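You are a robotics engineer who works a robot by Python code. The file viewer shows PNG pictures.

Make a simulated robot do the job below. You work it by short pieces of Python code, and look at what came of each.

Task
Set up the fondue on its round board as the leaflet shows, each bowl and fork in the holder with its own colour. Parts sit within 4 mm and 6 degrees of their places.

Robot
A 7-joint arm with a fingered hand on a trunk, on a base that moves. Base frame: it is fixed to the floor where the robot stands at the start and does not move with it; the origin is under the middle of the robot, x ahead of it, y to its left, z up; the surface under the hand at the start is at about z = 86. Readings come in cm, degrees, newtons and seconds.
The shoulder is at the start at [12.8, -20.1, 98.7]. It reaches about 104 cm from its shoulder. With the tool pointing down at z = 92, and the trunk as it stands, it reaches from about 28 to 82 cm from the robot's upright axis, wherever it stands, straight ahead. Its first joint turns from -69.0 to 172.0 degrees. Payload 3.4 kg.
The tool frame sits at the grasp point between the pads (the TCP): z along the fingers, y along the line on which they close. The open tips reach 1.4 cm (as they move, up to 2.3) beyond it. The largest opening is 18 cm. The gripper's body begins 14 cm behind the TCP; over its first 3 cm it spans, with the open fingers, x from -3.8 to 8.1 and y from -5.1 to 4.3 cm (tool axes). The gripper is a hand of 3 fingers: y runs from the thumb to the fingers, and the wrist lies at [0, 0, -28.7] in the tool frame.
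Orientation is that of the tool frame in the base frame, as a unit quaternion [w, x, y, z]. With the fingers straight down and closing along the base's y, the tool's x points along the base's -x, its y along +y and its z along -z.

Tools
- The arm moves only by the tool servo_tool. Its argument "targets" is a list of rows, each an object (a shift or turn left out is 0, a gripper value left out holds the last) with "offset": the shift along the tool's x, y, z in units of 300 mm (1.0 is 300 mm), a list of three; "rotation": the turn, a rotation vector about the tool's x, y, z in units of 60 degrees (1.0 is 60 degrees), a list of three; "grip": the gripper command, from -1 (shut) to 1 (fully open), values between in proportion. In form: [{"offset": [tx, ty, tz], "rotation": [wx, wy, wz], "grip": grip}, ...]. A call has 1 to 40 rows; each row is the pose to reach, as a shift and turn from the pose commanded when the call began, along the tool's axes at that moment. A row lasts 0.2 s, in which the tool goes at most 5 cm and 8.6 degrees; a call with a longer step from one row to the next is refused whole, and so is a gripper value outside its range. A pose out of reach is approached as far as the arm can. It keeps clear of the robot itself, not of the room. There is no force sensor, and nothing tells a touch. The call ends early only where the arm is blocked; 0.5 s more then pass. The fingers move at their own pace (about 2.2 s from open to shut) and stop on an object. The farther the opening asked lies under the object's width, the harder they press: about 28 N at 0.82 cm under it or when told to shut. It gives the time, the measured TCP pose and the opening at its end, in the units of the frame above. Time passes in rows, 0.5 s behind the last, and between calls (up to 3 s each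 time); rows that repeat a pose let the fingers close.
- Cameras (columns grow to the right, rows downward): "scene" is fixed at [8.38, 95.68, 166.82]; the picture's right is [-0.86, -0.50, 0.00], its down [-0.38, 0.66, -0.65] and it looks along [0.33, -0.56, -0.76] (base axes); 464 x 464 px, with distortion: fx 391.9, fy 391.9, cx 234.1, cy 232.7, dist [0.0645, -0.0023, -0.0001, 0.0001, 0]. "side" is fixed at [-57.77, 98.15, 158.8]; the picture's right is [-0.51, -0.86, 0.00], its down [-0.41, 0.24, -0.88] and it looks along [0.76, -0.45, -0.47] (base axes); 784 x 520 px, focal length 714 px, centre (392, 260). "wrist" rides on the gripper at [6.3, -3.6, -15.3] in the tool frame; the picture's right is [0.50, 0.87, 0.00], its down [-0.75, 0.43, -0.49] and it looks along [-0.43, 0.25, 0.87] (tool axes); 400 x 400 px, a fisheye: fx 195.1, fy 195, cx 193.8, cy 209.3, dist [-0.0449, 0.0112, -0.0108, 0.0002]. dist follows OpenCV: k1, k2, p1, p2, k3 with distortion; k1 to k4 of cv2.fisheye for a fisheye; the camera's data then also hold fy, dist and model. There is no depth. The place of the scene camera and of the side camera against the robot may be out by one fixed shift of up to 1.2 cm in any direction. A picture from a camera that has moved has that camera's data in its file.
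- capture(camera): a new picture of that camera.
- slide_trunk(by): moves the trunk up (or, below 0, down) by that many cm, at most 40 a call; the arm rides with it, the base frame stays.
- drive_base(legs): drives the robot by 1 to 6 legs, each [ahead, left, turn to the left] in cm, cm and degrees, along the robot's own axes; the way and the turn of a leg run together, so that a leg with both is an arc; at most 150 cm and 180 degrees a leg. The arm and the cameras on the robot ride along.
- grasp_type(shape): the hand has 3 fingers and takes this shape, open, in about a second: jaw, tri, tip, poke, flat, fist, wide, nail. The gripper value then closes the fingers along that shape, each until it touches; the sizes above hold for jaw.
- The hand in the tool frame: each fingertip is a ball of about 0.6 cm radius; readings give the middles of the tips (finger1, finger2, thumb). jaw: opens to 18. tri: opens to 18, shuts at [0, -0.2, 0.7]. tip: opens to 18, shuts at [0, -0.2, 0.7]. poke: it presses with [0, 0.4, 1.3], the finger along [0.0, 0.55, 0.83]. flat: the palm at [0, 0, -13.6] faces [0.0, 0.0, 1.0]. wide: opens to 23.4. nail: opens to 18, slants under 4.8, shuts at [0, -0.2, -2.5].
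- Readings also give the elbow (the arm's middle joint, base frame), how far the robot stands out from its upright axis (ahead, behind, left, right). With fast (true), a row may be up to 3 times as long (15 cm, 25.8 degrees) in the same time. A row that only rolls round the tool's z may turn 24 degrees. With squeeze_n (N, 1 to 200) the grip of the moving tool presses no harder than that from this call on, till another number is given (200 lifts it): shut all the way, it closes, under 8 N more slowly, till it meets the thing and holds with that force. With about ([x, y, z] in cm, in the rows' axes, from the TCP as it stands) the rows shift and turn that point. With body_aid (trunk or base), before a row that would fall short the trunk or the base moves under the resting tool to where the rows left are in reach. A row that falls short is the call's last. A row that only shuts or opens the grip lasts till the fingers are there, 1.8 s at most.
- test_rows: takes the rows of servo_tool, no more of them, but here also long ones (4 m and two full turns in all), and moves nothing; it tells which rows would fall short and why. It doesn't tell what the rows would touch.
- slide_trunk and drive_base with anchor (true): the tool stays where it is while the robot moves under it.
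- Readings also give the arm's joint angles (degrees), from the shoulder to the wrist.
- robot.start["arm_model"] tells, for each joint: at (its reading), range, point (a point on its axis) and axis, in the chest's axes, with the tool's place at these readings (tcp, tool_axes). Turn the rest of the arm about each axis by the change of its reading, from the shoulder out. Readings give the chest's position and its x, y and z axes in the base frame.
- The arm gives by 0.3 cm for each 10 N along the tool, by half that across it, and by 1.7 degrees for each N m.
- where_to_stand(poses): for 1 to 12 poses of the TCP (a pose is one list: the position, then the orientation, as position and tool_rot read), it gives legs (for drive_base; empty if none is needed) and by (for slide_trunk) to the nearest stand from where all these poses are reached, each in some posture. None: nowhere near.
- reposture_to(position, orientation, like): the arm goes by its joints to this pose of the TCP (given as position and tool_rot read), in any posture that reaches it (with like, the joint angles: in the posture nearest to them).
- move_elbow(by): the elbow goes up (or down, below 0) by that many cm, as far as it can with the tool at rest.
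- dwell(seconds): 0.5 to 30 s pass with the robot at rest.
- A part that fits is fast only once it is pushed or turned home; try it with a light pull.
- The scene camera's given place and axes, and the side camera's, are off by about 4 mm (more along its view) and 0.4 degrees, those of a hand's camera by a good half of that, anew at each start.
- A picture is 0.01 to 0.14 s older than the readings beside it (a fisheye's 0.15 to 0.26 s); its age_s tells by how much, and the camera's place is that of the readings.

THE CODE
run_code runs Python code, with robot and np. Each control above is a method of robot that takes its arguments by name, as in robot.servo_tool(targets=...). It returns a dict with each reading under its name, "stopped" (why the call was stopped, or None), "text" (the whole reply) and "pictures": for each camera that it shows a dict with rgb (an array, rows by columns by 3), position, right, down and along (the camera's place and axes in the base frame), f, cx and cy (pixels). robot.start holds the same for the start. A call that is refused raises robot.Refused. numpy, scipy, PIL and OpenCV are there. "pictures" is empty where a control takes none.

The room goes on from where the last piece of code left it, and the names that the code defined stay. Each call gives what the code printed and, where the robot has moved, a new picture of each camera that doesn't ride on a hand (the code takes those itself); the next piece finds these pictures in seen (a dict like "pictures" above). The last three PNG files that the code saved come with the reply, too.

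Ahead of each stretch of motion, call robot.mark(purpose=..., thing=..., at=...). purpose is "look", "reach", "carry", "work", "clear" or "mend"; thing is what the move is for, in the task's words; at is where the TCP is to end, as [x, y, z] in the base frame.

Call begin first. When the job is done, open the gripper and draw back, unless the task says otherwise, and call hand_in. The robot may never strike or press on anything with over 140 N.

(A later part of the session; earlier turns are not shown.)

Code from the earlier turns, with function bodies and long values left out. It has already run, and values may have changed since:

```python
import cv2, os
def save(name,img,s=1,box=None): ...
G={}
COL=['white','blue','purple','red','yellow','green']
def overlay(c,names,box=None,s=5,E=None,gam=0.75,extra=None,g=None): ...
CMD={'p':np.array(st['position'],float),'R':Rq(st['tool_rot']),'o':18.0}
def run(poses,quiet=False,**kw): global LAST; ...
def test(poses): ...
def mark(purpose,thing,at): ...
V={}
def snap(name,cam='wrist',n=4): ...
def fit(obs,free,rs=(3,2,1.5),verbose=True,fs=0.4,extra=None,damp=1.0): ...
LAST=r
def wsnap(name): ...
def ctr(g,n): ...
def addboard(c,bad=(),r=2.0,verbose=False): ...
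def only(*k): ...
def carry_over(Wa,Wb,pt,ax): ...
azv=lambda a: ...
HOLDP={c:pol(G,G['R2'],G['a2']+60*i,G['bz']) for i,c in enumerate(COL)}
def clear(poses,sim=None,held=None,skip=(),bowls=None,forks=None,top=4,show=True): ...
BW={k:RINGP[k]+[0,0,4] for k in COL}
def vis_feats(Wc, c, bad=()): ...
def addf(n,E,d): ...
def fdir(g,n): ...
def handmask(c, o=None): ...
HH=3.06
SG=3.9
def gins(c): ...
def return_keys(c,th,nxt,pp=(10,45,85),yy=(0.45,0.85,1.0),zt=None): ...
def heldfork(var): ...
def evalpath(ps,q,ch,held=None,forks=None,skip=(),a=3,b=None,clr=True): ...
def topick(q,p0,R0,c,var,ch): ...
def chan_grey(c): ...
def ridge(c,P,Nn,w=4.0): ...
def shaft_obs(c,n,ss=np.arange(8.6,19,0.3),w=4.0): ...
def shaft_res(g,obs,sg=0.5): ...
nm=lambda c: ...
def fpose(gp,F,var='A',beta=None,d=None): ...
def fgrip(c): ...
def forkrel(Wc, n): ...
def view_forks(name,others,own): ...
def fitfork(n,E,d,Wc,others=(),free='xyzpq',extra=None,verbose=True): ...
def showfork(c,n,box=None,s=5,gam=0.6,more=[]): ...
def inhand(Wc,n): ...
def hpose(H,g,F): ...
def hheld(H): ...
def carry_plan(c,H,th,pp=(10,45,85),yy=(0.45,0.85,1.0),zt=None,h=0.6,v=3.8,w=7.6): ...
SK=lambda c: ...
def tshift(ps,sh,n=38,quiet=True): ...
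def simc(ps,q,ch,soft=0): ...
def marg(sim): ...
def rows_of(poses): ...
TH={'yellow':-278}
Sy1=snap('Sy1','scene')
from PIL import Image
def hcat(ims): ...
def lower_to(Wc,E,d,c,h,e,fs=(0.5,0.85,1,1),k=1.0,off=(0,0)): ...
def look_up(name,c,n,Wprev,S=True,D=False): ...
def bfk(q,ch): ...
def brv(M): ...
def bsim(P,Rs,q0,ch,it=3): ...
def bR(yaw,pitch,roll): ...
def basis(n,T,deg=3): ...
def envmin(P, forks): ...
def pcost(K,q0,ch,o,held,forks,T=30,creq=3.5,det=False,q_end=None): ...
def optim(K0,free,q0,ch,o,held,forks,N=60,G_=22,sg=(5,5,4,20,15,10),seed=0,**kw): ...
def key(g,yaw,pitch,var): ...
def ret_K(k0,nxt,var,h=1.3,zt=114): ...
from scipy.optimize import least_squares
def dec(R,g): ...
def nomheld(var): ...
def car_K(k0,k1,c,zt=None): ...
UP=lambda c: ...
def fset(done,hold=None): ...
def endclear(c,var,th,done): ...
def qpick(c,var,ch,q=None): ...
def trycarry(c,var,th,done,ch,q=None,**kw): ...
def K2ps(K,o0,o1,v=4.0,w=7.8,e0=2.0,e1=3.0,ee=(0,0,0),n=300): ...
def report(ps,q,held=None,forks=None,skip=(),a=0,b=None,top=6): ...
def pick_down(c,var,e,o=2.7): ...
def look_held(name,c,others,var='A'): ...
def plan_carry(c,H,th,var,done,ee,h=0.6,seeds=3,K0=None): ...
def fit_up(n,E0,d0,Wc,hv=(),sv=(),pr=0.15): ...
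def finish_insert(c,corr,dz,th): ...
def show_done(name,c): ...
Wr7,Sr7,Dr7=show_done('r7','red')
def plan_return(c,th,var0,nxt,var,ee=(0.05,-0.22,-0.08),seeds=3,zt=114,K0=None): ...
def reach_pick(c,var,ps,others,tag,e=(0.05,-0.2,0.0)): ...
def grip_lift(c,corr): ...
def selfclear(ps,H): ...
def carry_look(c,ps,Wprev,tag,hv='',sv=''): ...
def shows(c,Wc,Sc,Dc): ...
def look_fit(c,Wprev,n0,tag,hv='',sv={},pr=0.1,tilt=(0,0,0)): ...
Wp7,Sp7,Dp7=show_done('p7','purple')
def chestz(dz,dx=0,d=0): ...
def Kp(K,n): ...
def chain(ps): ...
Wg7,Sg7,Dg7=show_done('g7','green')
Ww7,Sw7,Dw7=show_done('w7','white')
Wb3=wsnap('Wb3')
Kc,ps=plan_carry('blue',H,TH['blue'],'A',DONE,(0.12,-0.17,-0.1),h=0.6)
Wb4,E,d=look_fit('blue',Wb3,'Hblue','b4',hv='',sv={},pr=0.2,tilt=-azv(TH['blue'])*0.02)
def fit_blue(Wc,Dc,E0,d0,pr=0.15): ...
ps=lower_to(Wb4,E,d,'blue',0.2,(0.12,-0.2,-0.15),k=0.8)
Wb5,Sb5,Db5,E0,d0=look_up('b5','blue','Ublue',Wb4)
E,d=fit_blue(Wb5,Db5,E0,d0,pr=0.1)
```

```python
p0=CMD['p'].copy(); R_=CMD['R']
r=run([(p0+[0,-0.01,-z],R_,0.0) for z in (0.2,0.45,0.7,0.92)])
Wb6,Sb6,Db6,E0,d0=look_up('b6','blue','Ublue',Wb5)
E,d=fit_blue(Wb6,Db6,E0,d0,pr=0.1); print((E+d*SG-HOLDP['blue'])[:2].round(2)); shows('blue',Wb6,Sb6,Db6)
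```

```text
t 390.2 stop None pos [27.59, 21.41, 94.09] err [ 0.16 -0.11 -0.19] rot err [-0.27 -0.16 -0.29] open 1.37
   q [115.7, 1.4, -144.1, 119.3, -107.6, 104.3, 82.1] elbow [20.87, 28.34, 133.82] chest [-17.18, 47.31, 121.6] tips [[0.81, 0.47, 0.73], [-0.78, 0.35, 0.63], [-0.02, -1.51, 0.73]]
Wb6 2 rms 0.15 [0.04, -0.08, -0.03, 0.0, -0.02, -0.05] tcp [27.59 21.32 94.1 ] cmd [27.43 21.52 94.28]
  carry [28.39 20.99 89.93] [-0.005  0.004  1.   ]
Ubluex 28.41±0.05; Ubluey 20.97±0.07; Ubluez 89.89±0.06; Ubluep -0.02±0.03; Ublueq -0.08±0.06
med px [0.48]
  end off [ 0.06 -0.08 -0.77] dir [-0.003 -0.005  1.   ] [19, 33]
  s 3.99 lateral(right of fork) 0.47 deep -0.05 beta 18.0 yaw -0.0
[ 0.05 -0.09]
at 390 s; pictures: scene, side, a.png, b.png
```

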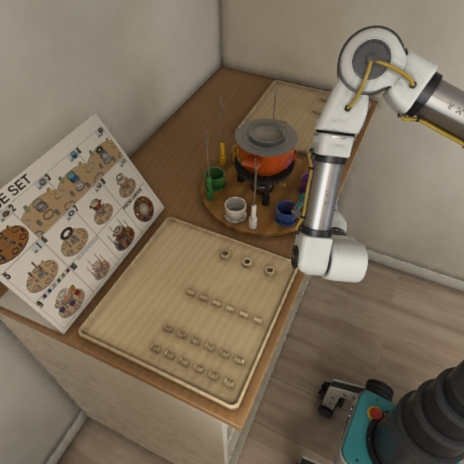

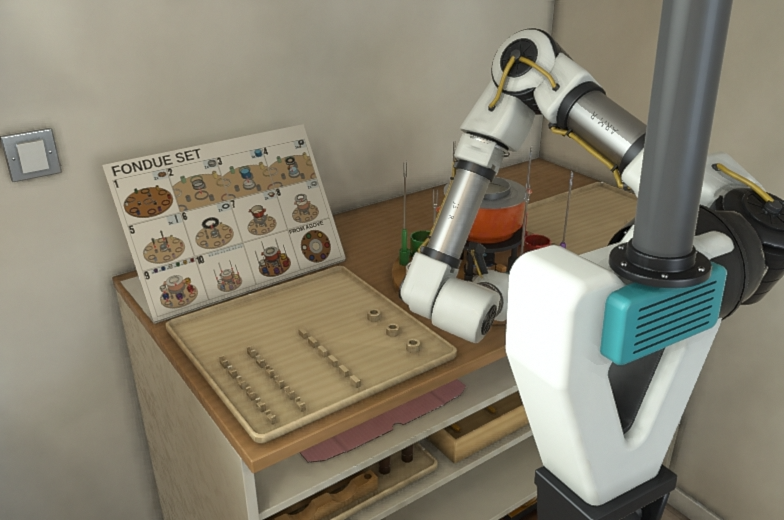

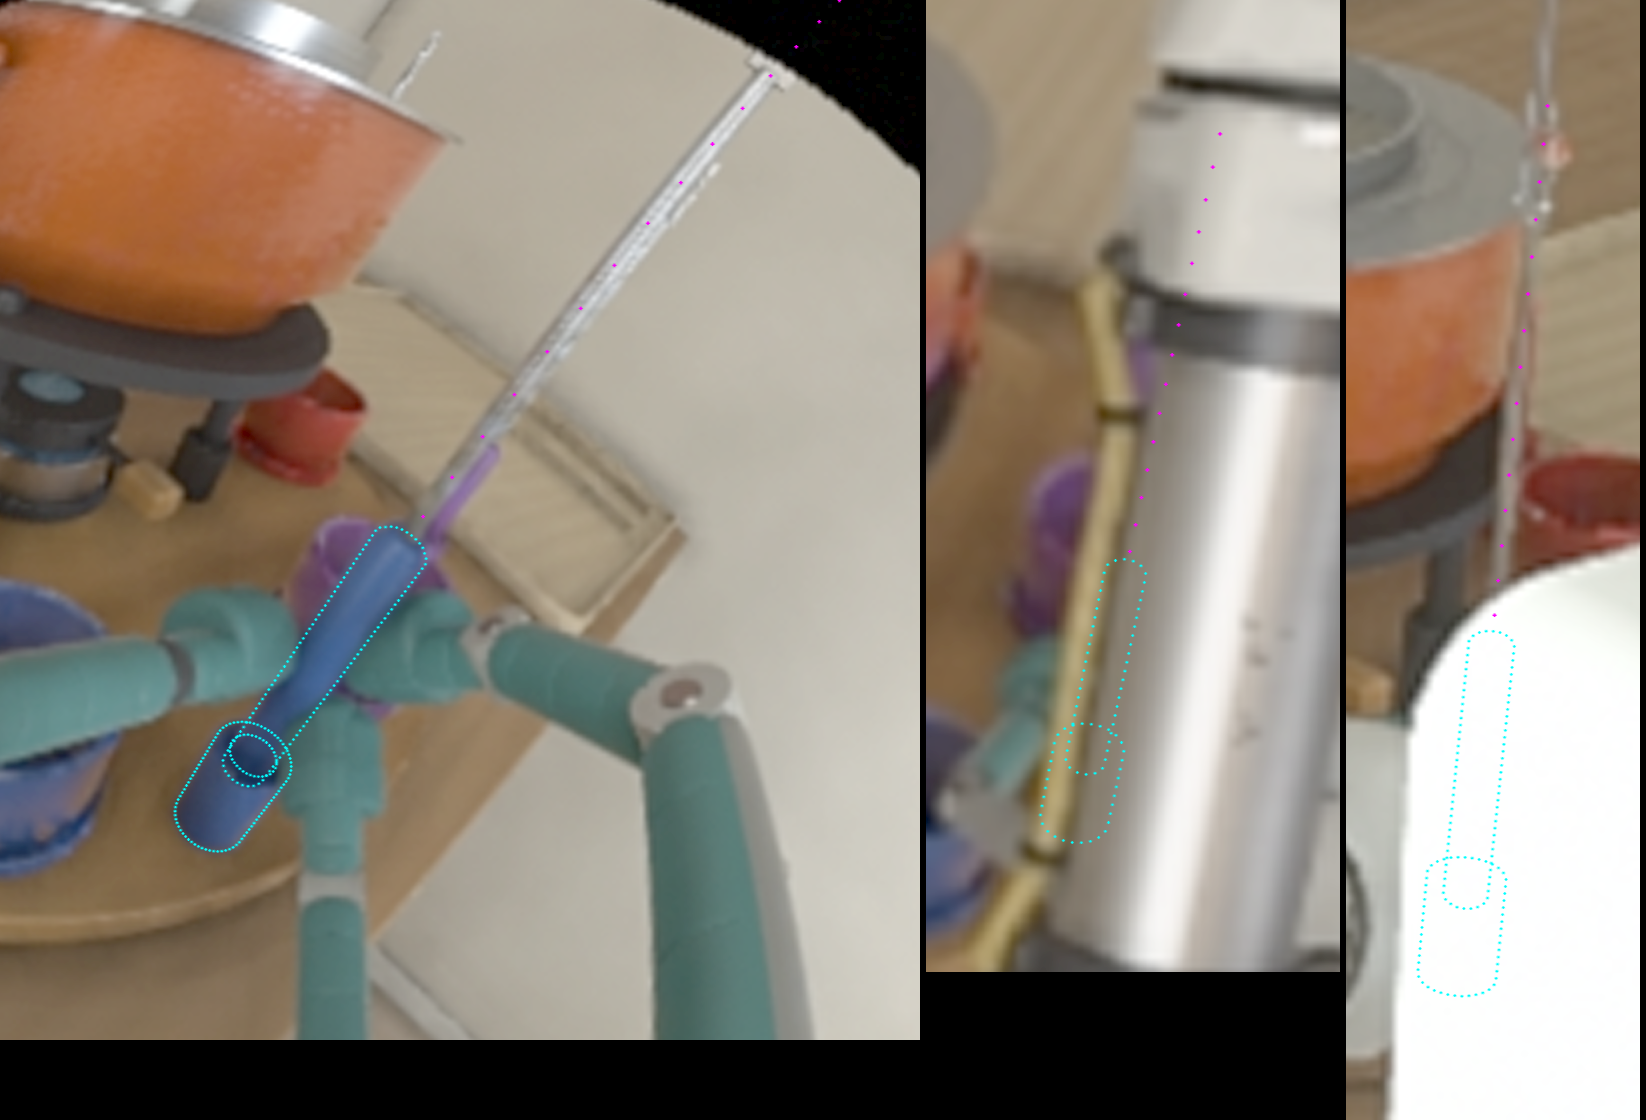

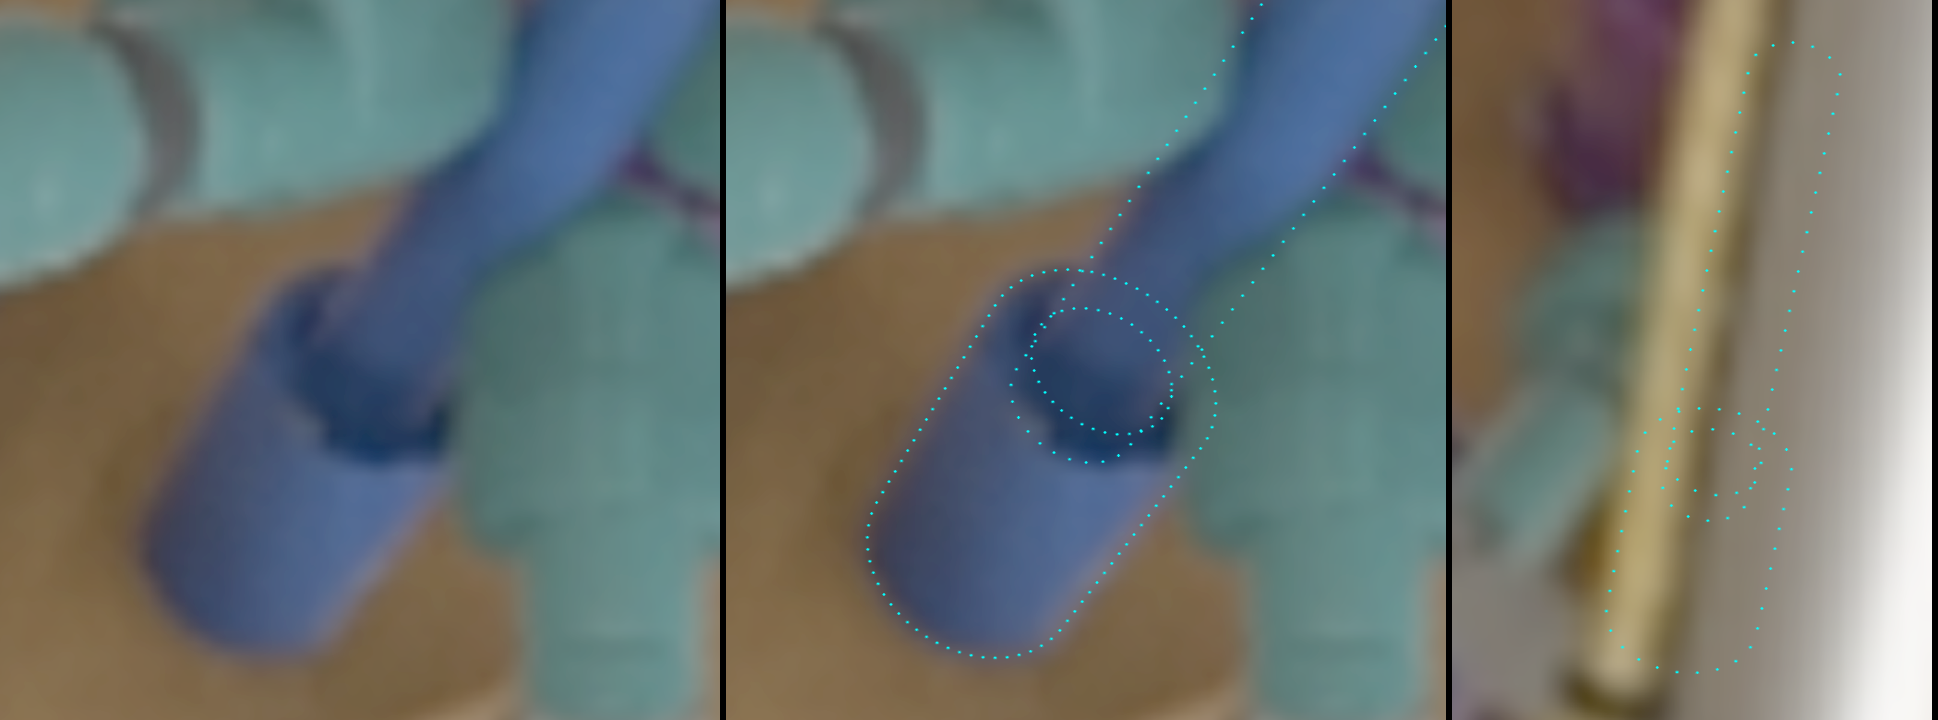

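```python
r=finish_insert('blue',(-0.03,0.05),1.05,TH['blue'])
Wb7,Sb7,Db7=show_done('b7','blue')
```

```text
t 391.2 stop None pos [27.5, 21.65, 93.15] err [ 0.1   0.08 -0.08] rot err [-0.27 -0.16 -0.29] open 1.37
   q [114.1, 0.9, -144.6, 118.3, -108.1, 104.4, 82.8] elbow [21.19, 28.62, 132.74] chest [-17.18, 47.31, 121.6] tips [[0.81, 0.47, 0.73], [-0.78, 0.35, 0.63], [-0.02, -1.51, 0.73]]
t 392.6 stop None pos [27.38, 21.51, 93.2] err [-0.02 -0.06 -0.23] rot err [-0.27 -0.16 -0.29] open 2.41
   q [114.3, 0.9, -144.4, 118.5, -108.0, 104.4, 82.7] elbow [21.3, 28.7, 133.27] chest [-17.18, 47.31, 121.6] tips [[1.49, 1.01, 0.64], [-1.63, 0.93, 0.75], [0.01, -1.88, 0.73]]
Wb7 3 rms 0.62 [0.14, 0.0, -0.09, 0.01, 0.04, -0.04] tcp [27.5  21.42 93.21] cmd [27.4  21.57 93.43]
at 393 s; pictures: scene, side, a.png
```

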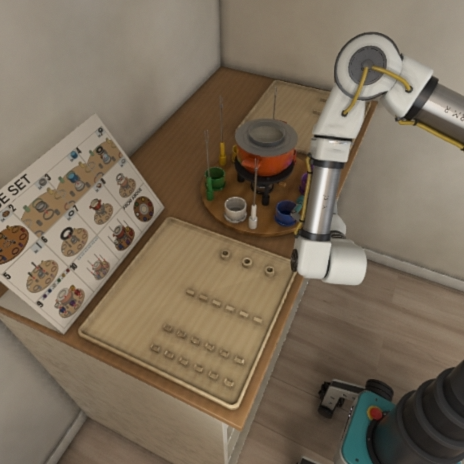

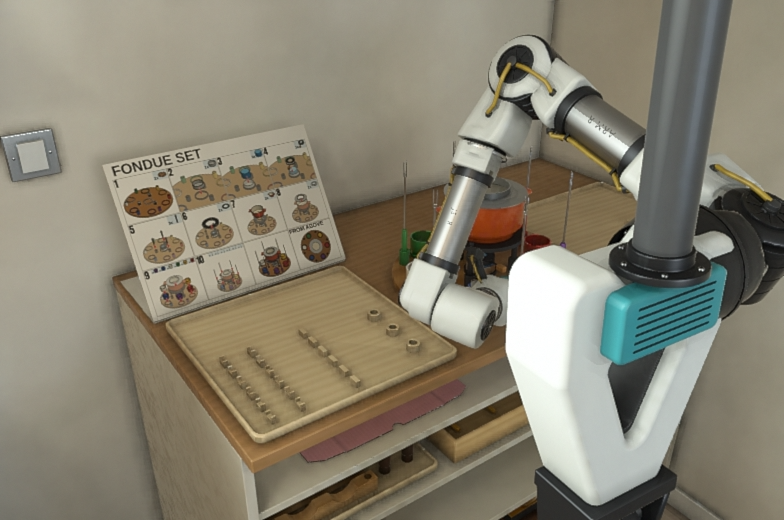

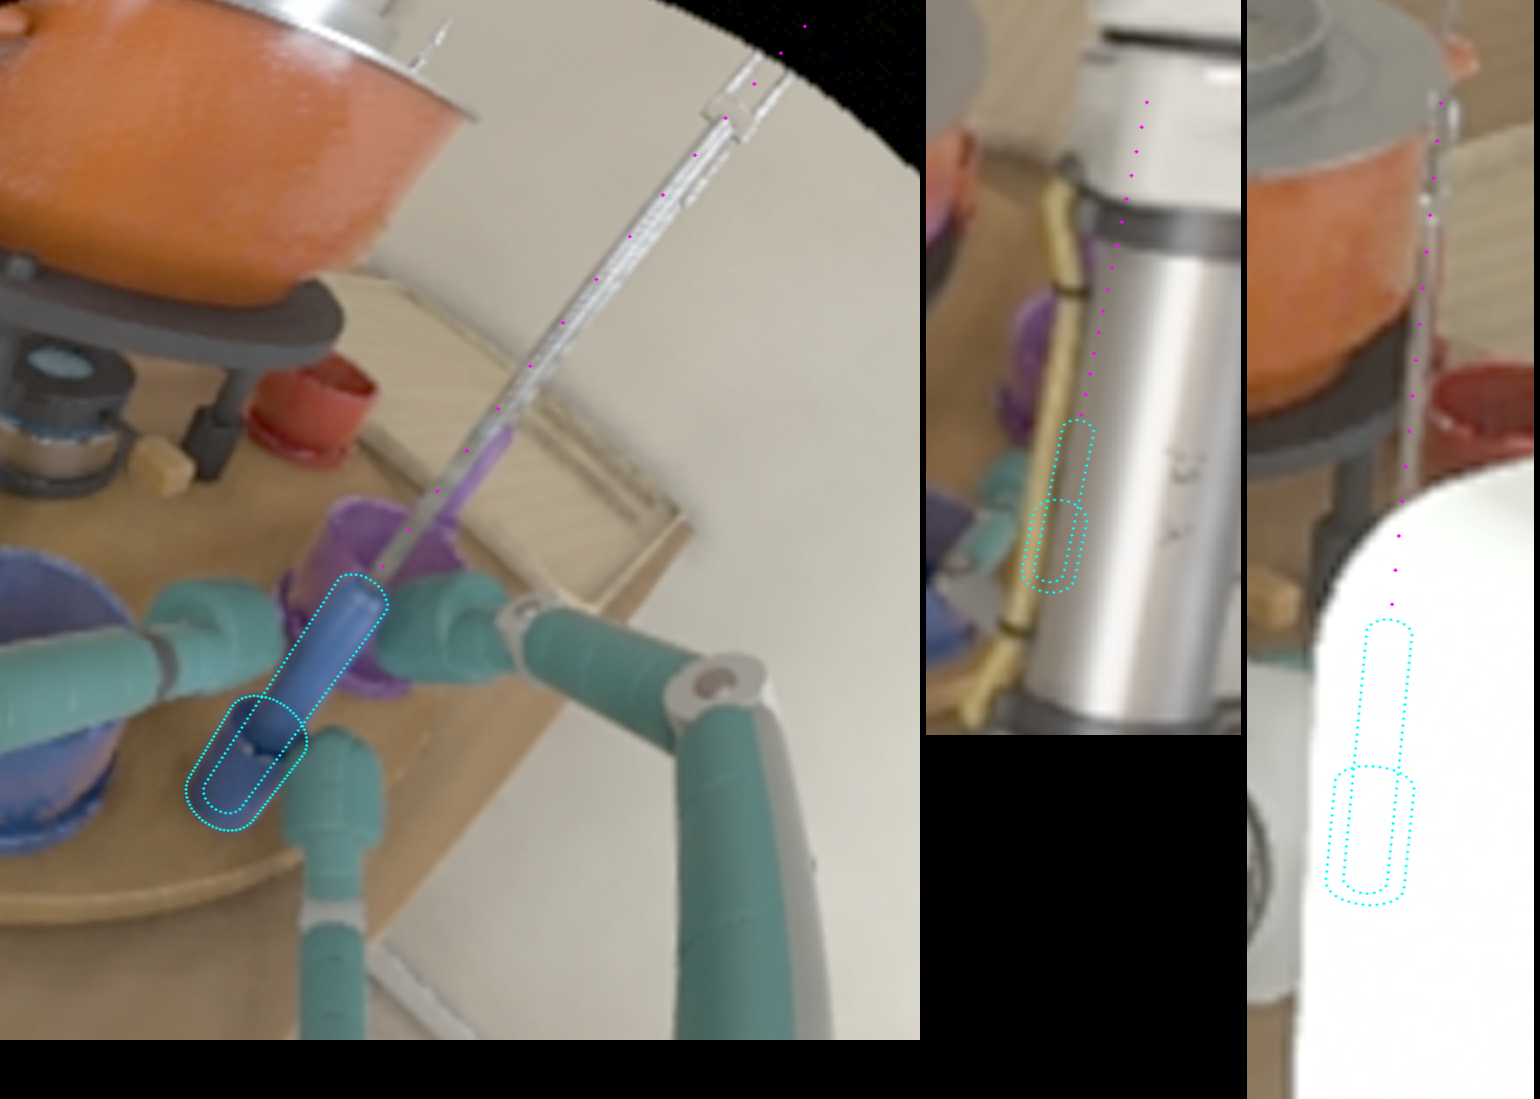

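```python
DONE=list(COL); k0=np.r_[CMD['p'],dec(CMD['R'],np.array([TH['blue'],87,0.]))]; b=-azv(TH['blue'])
K=np.array([k0,k0+np.r_[b*3+[0,0,1.0],0,0,0],k0+np.r_[b*8+[0,0,3.5],0,-6,0],k0+np.r_[b*14+[0,0,7],0,-16,0],k0+np.r_[b*19+[0,0,10],0,-24,0]])
ps=K2ps(K,2.45,2.45,v=3.0,w=6,e0=3.0,e1=3.0)
ps=[(p,R,float(np.interp(np.linalg.norm(p-k0[:3]),[4,20],[2.45,10]))) for p,R,o in ps]; ps+=[ps[-1]]*0
report(ps,np.array(LAST['joint angles']),forks=fset(DONE),a=2)
for p in ps: print(p[0].round(1),round(p[2],1),end=''); clear([p],bowls=BW,forks=fset(DONE),top=2)
assert test(ps)
mark('clear','blue fork',ps[-1][0]); r=run(ps)
Wz=wsnap('Wz'); Sz=snap('Sz','scene'); Dz=snap('Dz','side')
Image.fromarray(Wz['rgb']).resize((1100,1100),Image.LANCZOS).save('/tmp/w.png')
```

```text
rows 11 margin 2 J4 step 5.0 q [ 127.    4. -111.  123.  -81.  105.   76.]
   clear: f1-fblue 2.6@0; th-fblue 3.1@0; th-bblue 3.2@0; f2-fblue 3.6@0; f2-hblue 3.8@0; th-hblue 4.5@0
[27.2 21.9 93.6] 2.5   clear: f1-fblue 0.3@0; th-fblue 0.3@0
[26.5 23.  94. ] 2.5   clear: f1-fblue 0.9@0; th-fblue 1.2@0
[25.4 24.7 94.9] 2.5   clear: f1-fblue 2.6@0; th-fblue 3.1@0
[24.  26.7 96.1] 3.7   clear: f1-fblue 4.7@0; th-bblue 4.8@0
[22.8 28.7 97.3] 5.0   clear: f1-fblue 6.8@0; th-bblue 6.8@0
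[21.5 30.7 98.7] 6.3   clear: f2-counter 8.4@0; f1-fblue 8.8@0
[ 20.2  32.7 100. ] 7.5   clear: f2-counter 9.7@0; f1-fblue 10.7@0
[ 18.9  34.6 101.4] 8.8   clear: f2-counter 11.2@0; f1-fblue 12.5@0
[ 17.9  36.2 102.5] 9.8   clear: f2-counter 12.6@0; f1-fblue 14.0@0
[ 17.3  37.2 103.2] 10.0   clear: f2-counter 13.6@0; f1-fblue 15.0@0
[ 17.1  37.5 103.4] 10.0   clear: f2-counter 13.9@0; f1-fblue 15.3@0
t 395.2 stop None pos [17.15, 37.43, 103.04] err [ 0.09 -0.07 -0.39] rot err [-0.14  0.07 -0.1 ] open 10.02
   q [129.9, 2.1, -115.0, 123.4, -79.5, 99.6, 75.7] elbow [16.05, 28.92, 143.76] chest [-17.28, 47.58, 121.84] tips [[4.92, 2.87, 0.75], [-4.76, 2.76, 0.65], [0.05, -5.55, 0.69]]
at 395 s; pictures: scene, side, w.png
```

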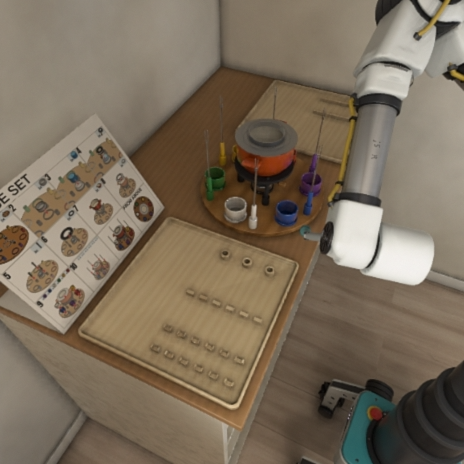

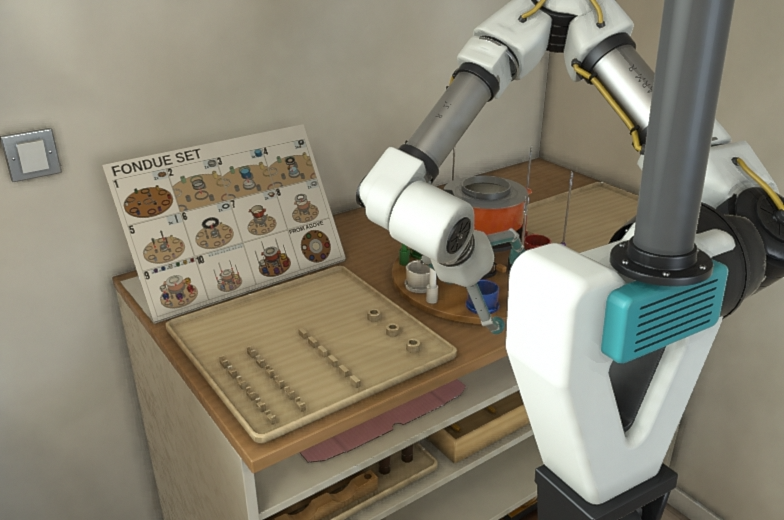

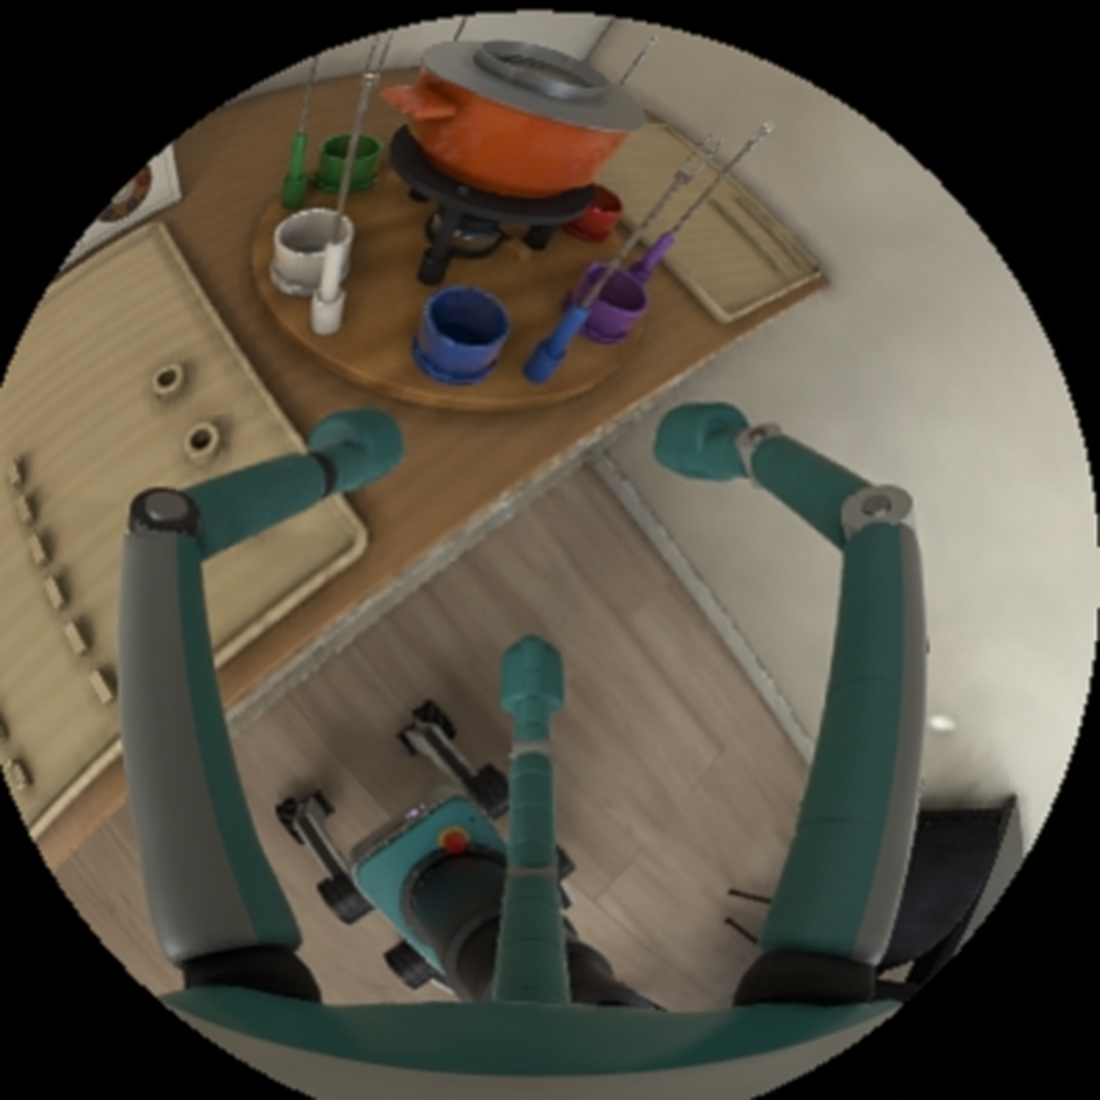

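```python
addboard(Wz,only(*vis_feats(Wz,None)),r=2.5)
for c in COL: addf('U'+c,HOLDP[c],[0,0,1])
ex=np.vstack([HOLDP[c]+np.outer([9,12,15,18,22.4],[0,0,1]) for c in COL]); nm=[f'fk_U{c}:h' for c in COL]
save('/tmp/a.png',hcat([overlay(Sz,nm,box=[190,80,340,245],s=6,gam=0.7,extra=ex),overlay(Wz,nm,box=[85,5,295,155],s=5,gam=0.7,extra=ex)]))
save('/tmp/b.png',hcat([overlay(Sy1,[],box=[190,80,340,245],s=6,gam=0.7),overlay(Sz,[],box=[190,80,340,245],s=6,gam=0.7)]))
views={'yellow':[(Sz,9),(Dz,14),(Ww7,9)],'red':[(Sz,15),(Dz,13),(Wz,18)],'purple':[(Sz,9),(Dz,9),(Wz,9)],'green':[(Sz,9),(Ww7,9),(Db7,9)],'white':[(Sz,9),(Wz,9),(V['DWb3'],9)],'blue':[(Sz,9),(Wz,9),(Db7,12)]}
for c,vs in views.items():
    n='U'+c
    for it in range(2):
        so=[shaft_obs(v,n,ss=np.arange(s0,19.5,0.3),w=2.5) for v,s0 in vs]
        s=least_squares(lambda x:np.r_[shaft_res({**G,n+'p':x[0],n+'q':x[1]},so),x/3],[G[n+'p'],G[n+'q']]); G[n+'p'],G[n+'q']=s.x
    print(c,'lean deg %.1f'%np.degrees(np.arccos(fdir(G,n)[2])),[len(x[2]) for x in so])
```

```text
Wz 6 rms 0.66 [0.05, -0.19, 0.03, -0.04, -0.1, -0.19] tcp [ 17.26  37.17 103.22] cmd [ 17.06  37.5  103.43]
yellow lean deg 4.6 [35, 0, 4]
red lean deg 3.3 [0, 20, 1]
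purple lean deg 0.6 [0, 13, 2]
green lean deg 0.6 [35, 27, 22]
white lean deg 0.4 [31, 23, 35]
blue lean deg 0.8 [1, 13, 25]
at 395 s; pictures: a.png, b.png
```

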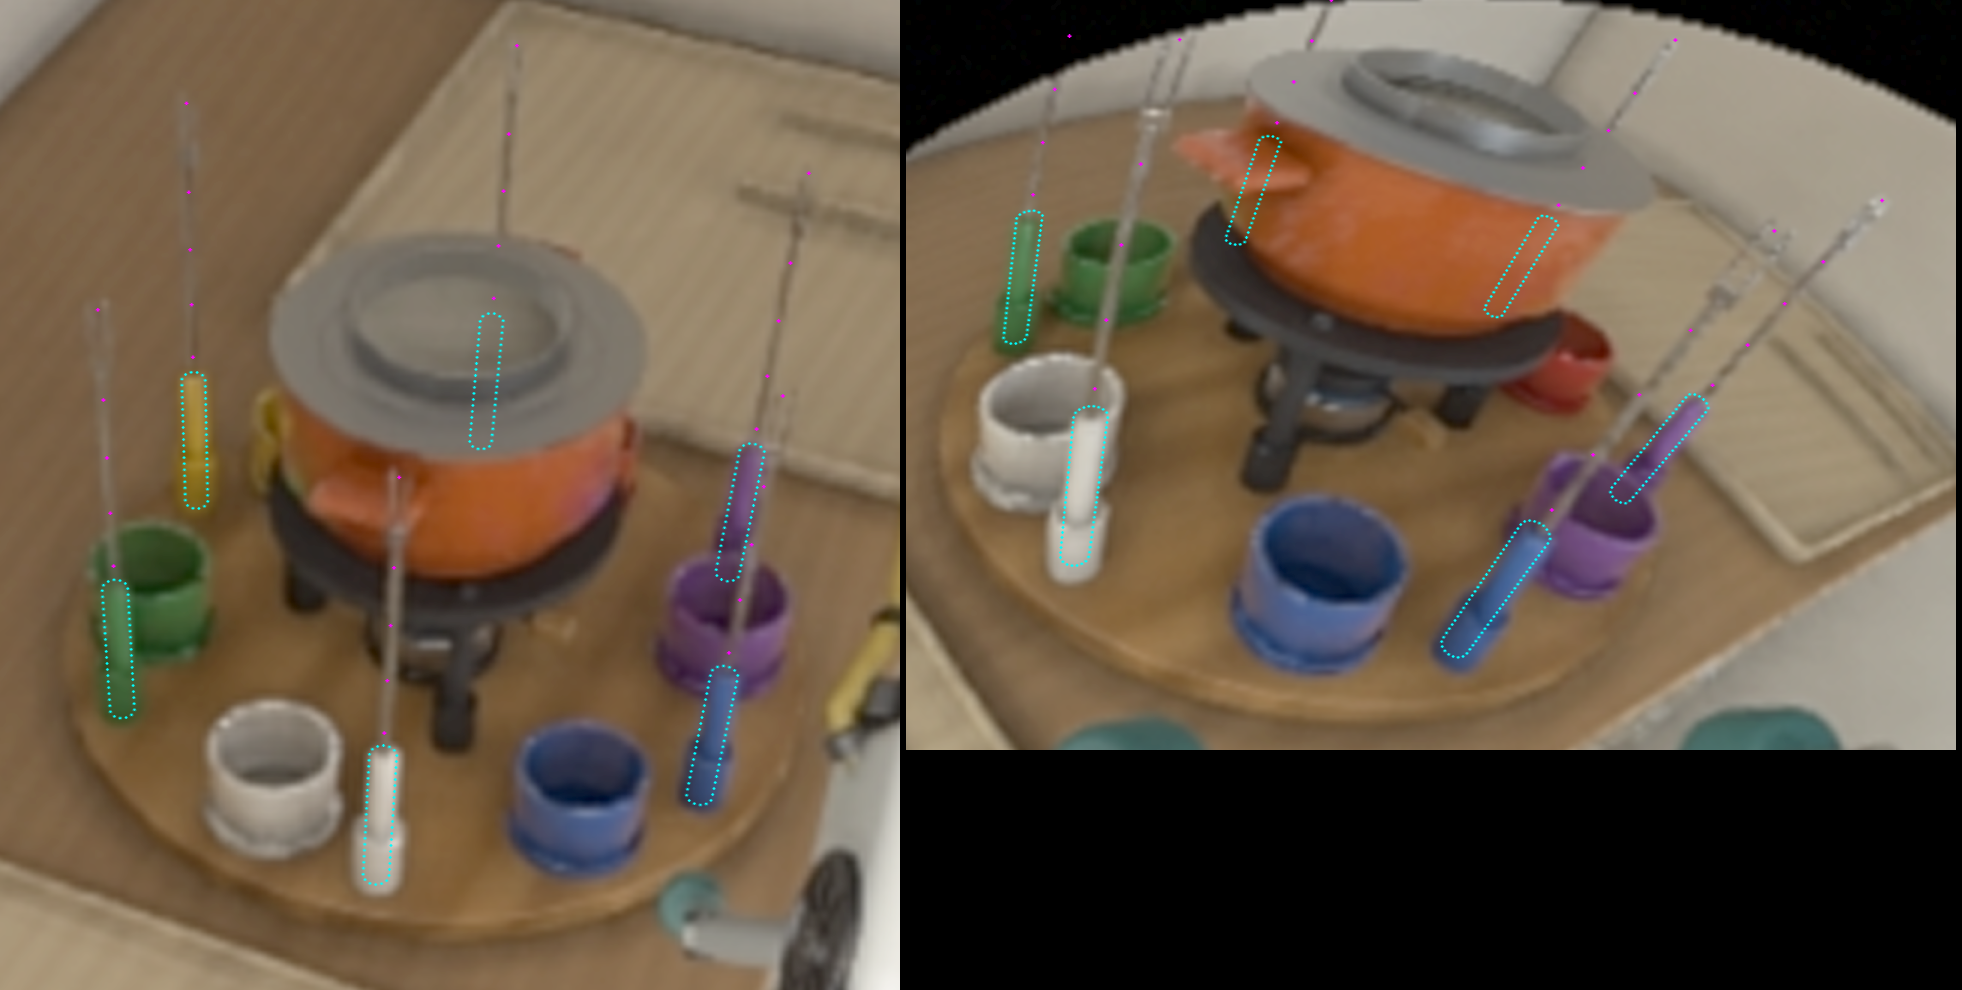

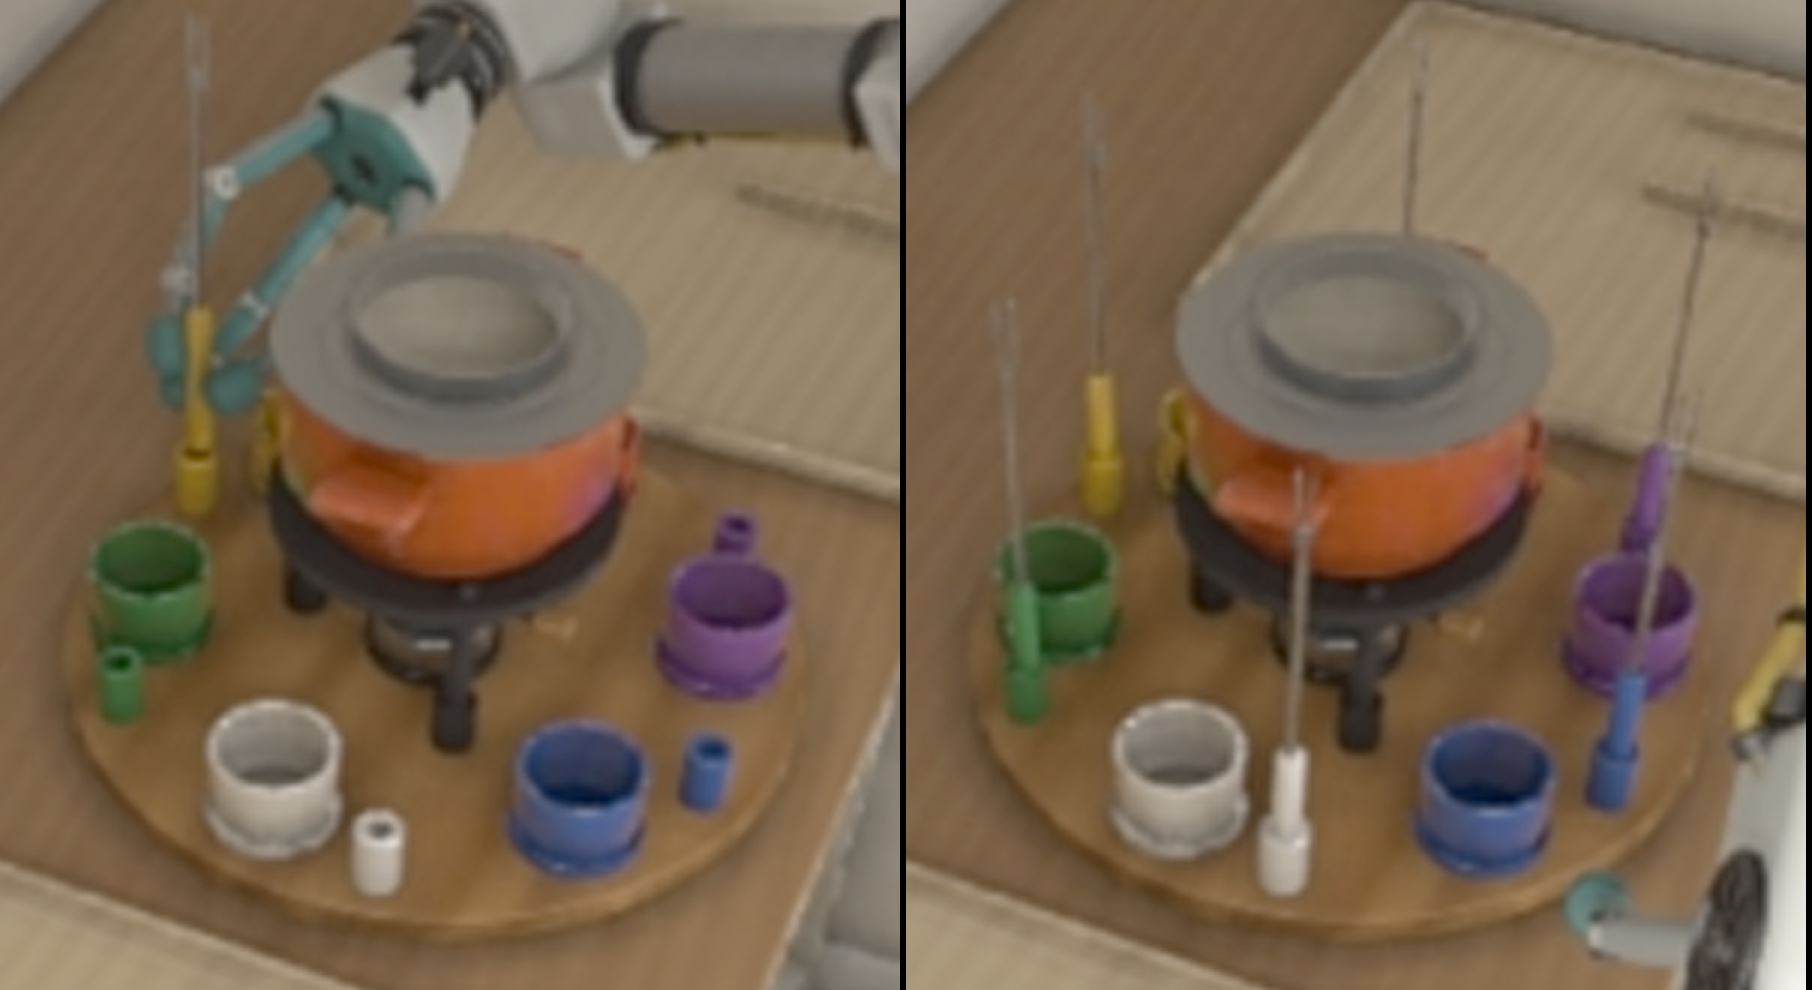

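```python
for c in COL: addf('U'+c,HOLDP[c],[0,0,1])
Dl=V['DWb3']
save('/tmp/a.png',hcat([overlay(Dz,nm,box=[440,135,590,270],s=6,gam=0.8,extra=ex),overlay(Dp7,nm,box=[440,135,590,270],s=6,gam=0.8,extra=ex)]))
save('/tmp/b.png',hcat([overlay(Wg7,nm,box=[170,30,340,200],s=5,gam=0.7,extra=ex),overlay(Ww7,nm,box=[130,10,300,180],s=5,gam=0.7,extra=ex)]))
for c,vs in {'yellow':[(Sz,9),(Dp7,15),(Dg7,20),(Wg7,9),(Wr7,9)],'red':[(Sr7,15),(Dz,13),(Dp7,14),(Wp7,9),(Wr7,9)]}.items():
    n='U'+c
    for it in range(2):
        so=[shaft_obs(v,n,ss=np.arange(s0,19.5,0.3),w=3.5 if v['kind']=='W' else 2.5) for v,s0 in vs if s0<19]
        s=least_squares(lambda x:np.r_[shaft_res({**G,n+'p':x[0],n+'q':x[1]},so),x/3],[G[n+'p'],G[n+'q']]); G[n+'p'],G[n+'q']=s.x
    print(c,'lean deg %.1f'%np.degrees(np.arccos(fdir(G,n)[2])),[len(x[2]) for x in so])
```

```text
yellow lean deg 0.7 [34, 0, 22, 10]
red lean deg 0.3 [5, 20, 19, 34, 32]
at 395 s; pictures: a.png, b.png
```

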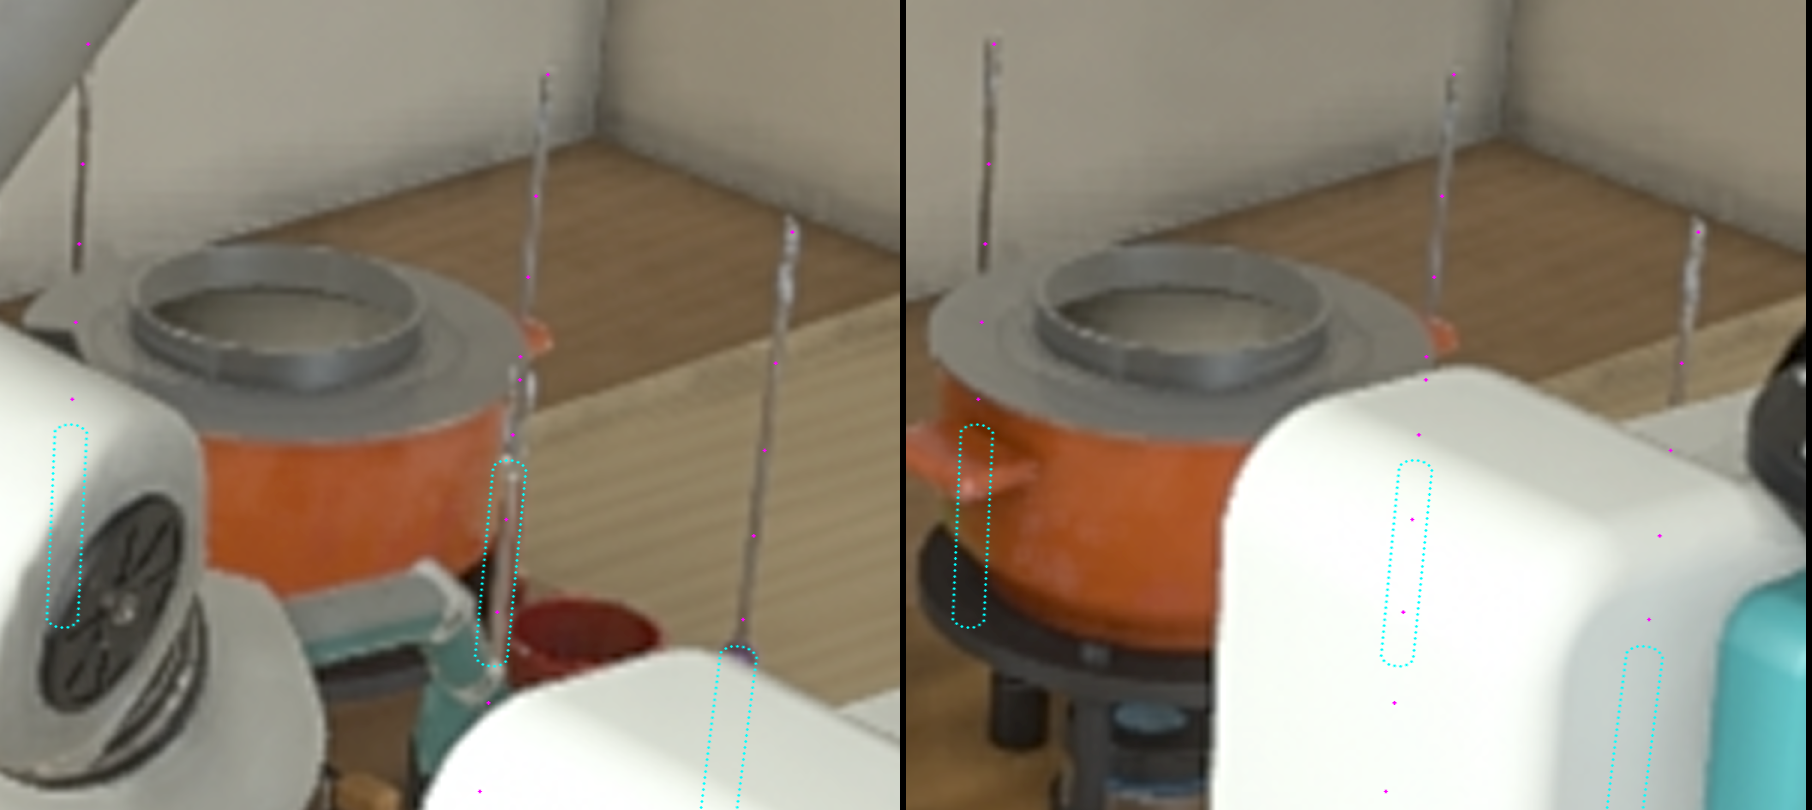

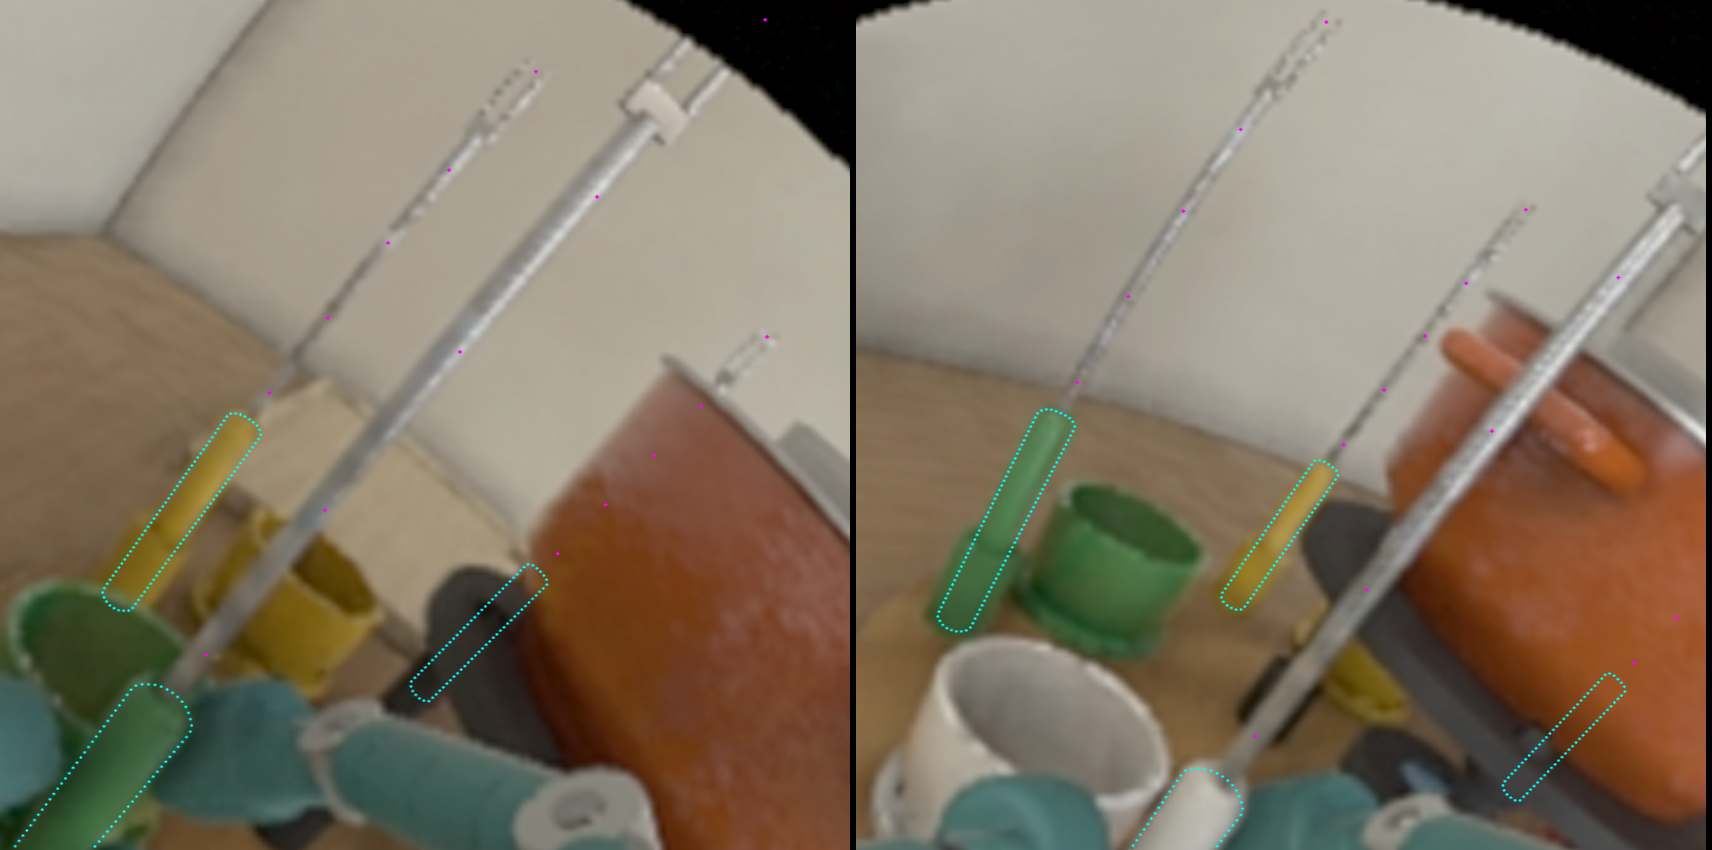

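Request:
hand_in()

```text
Handed in.
```

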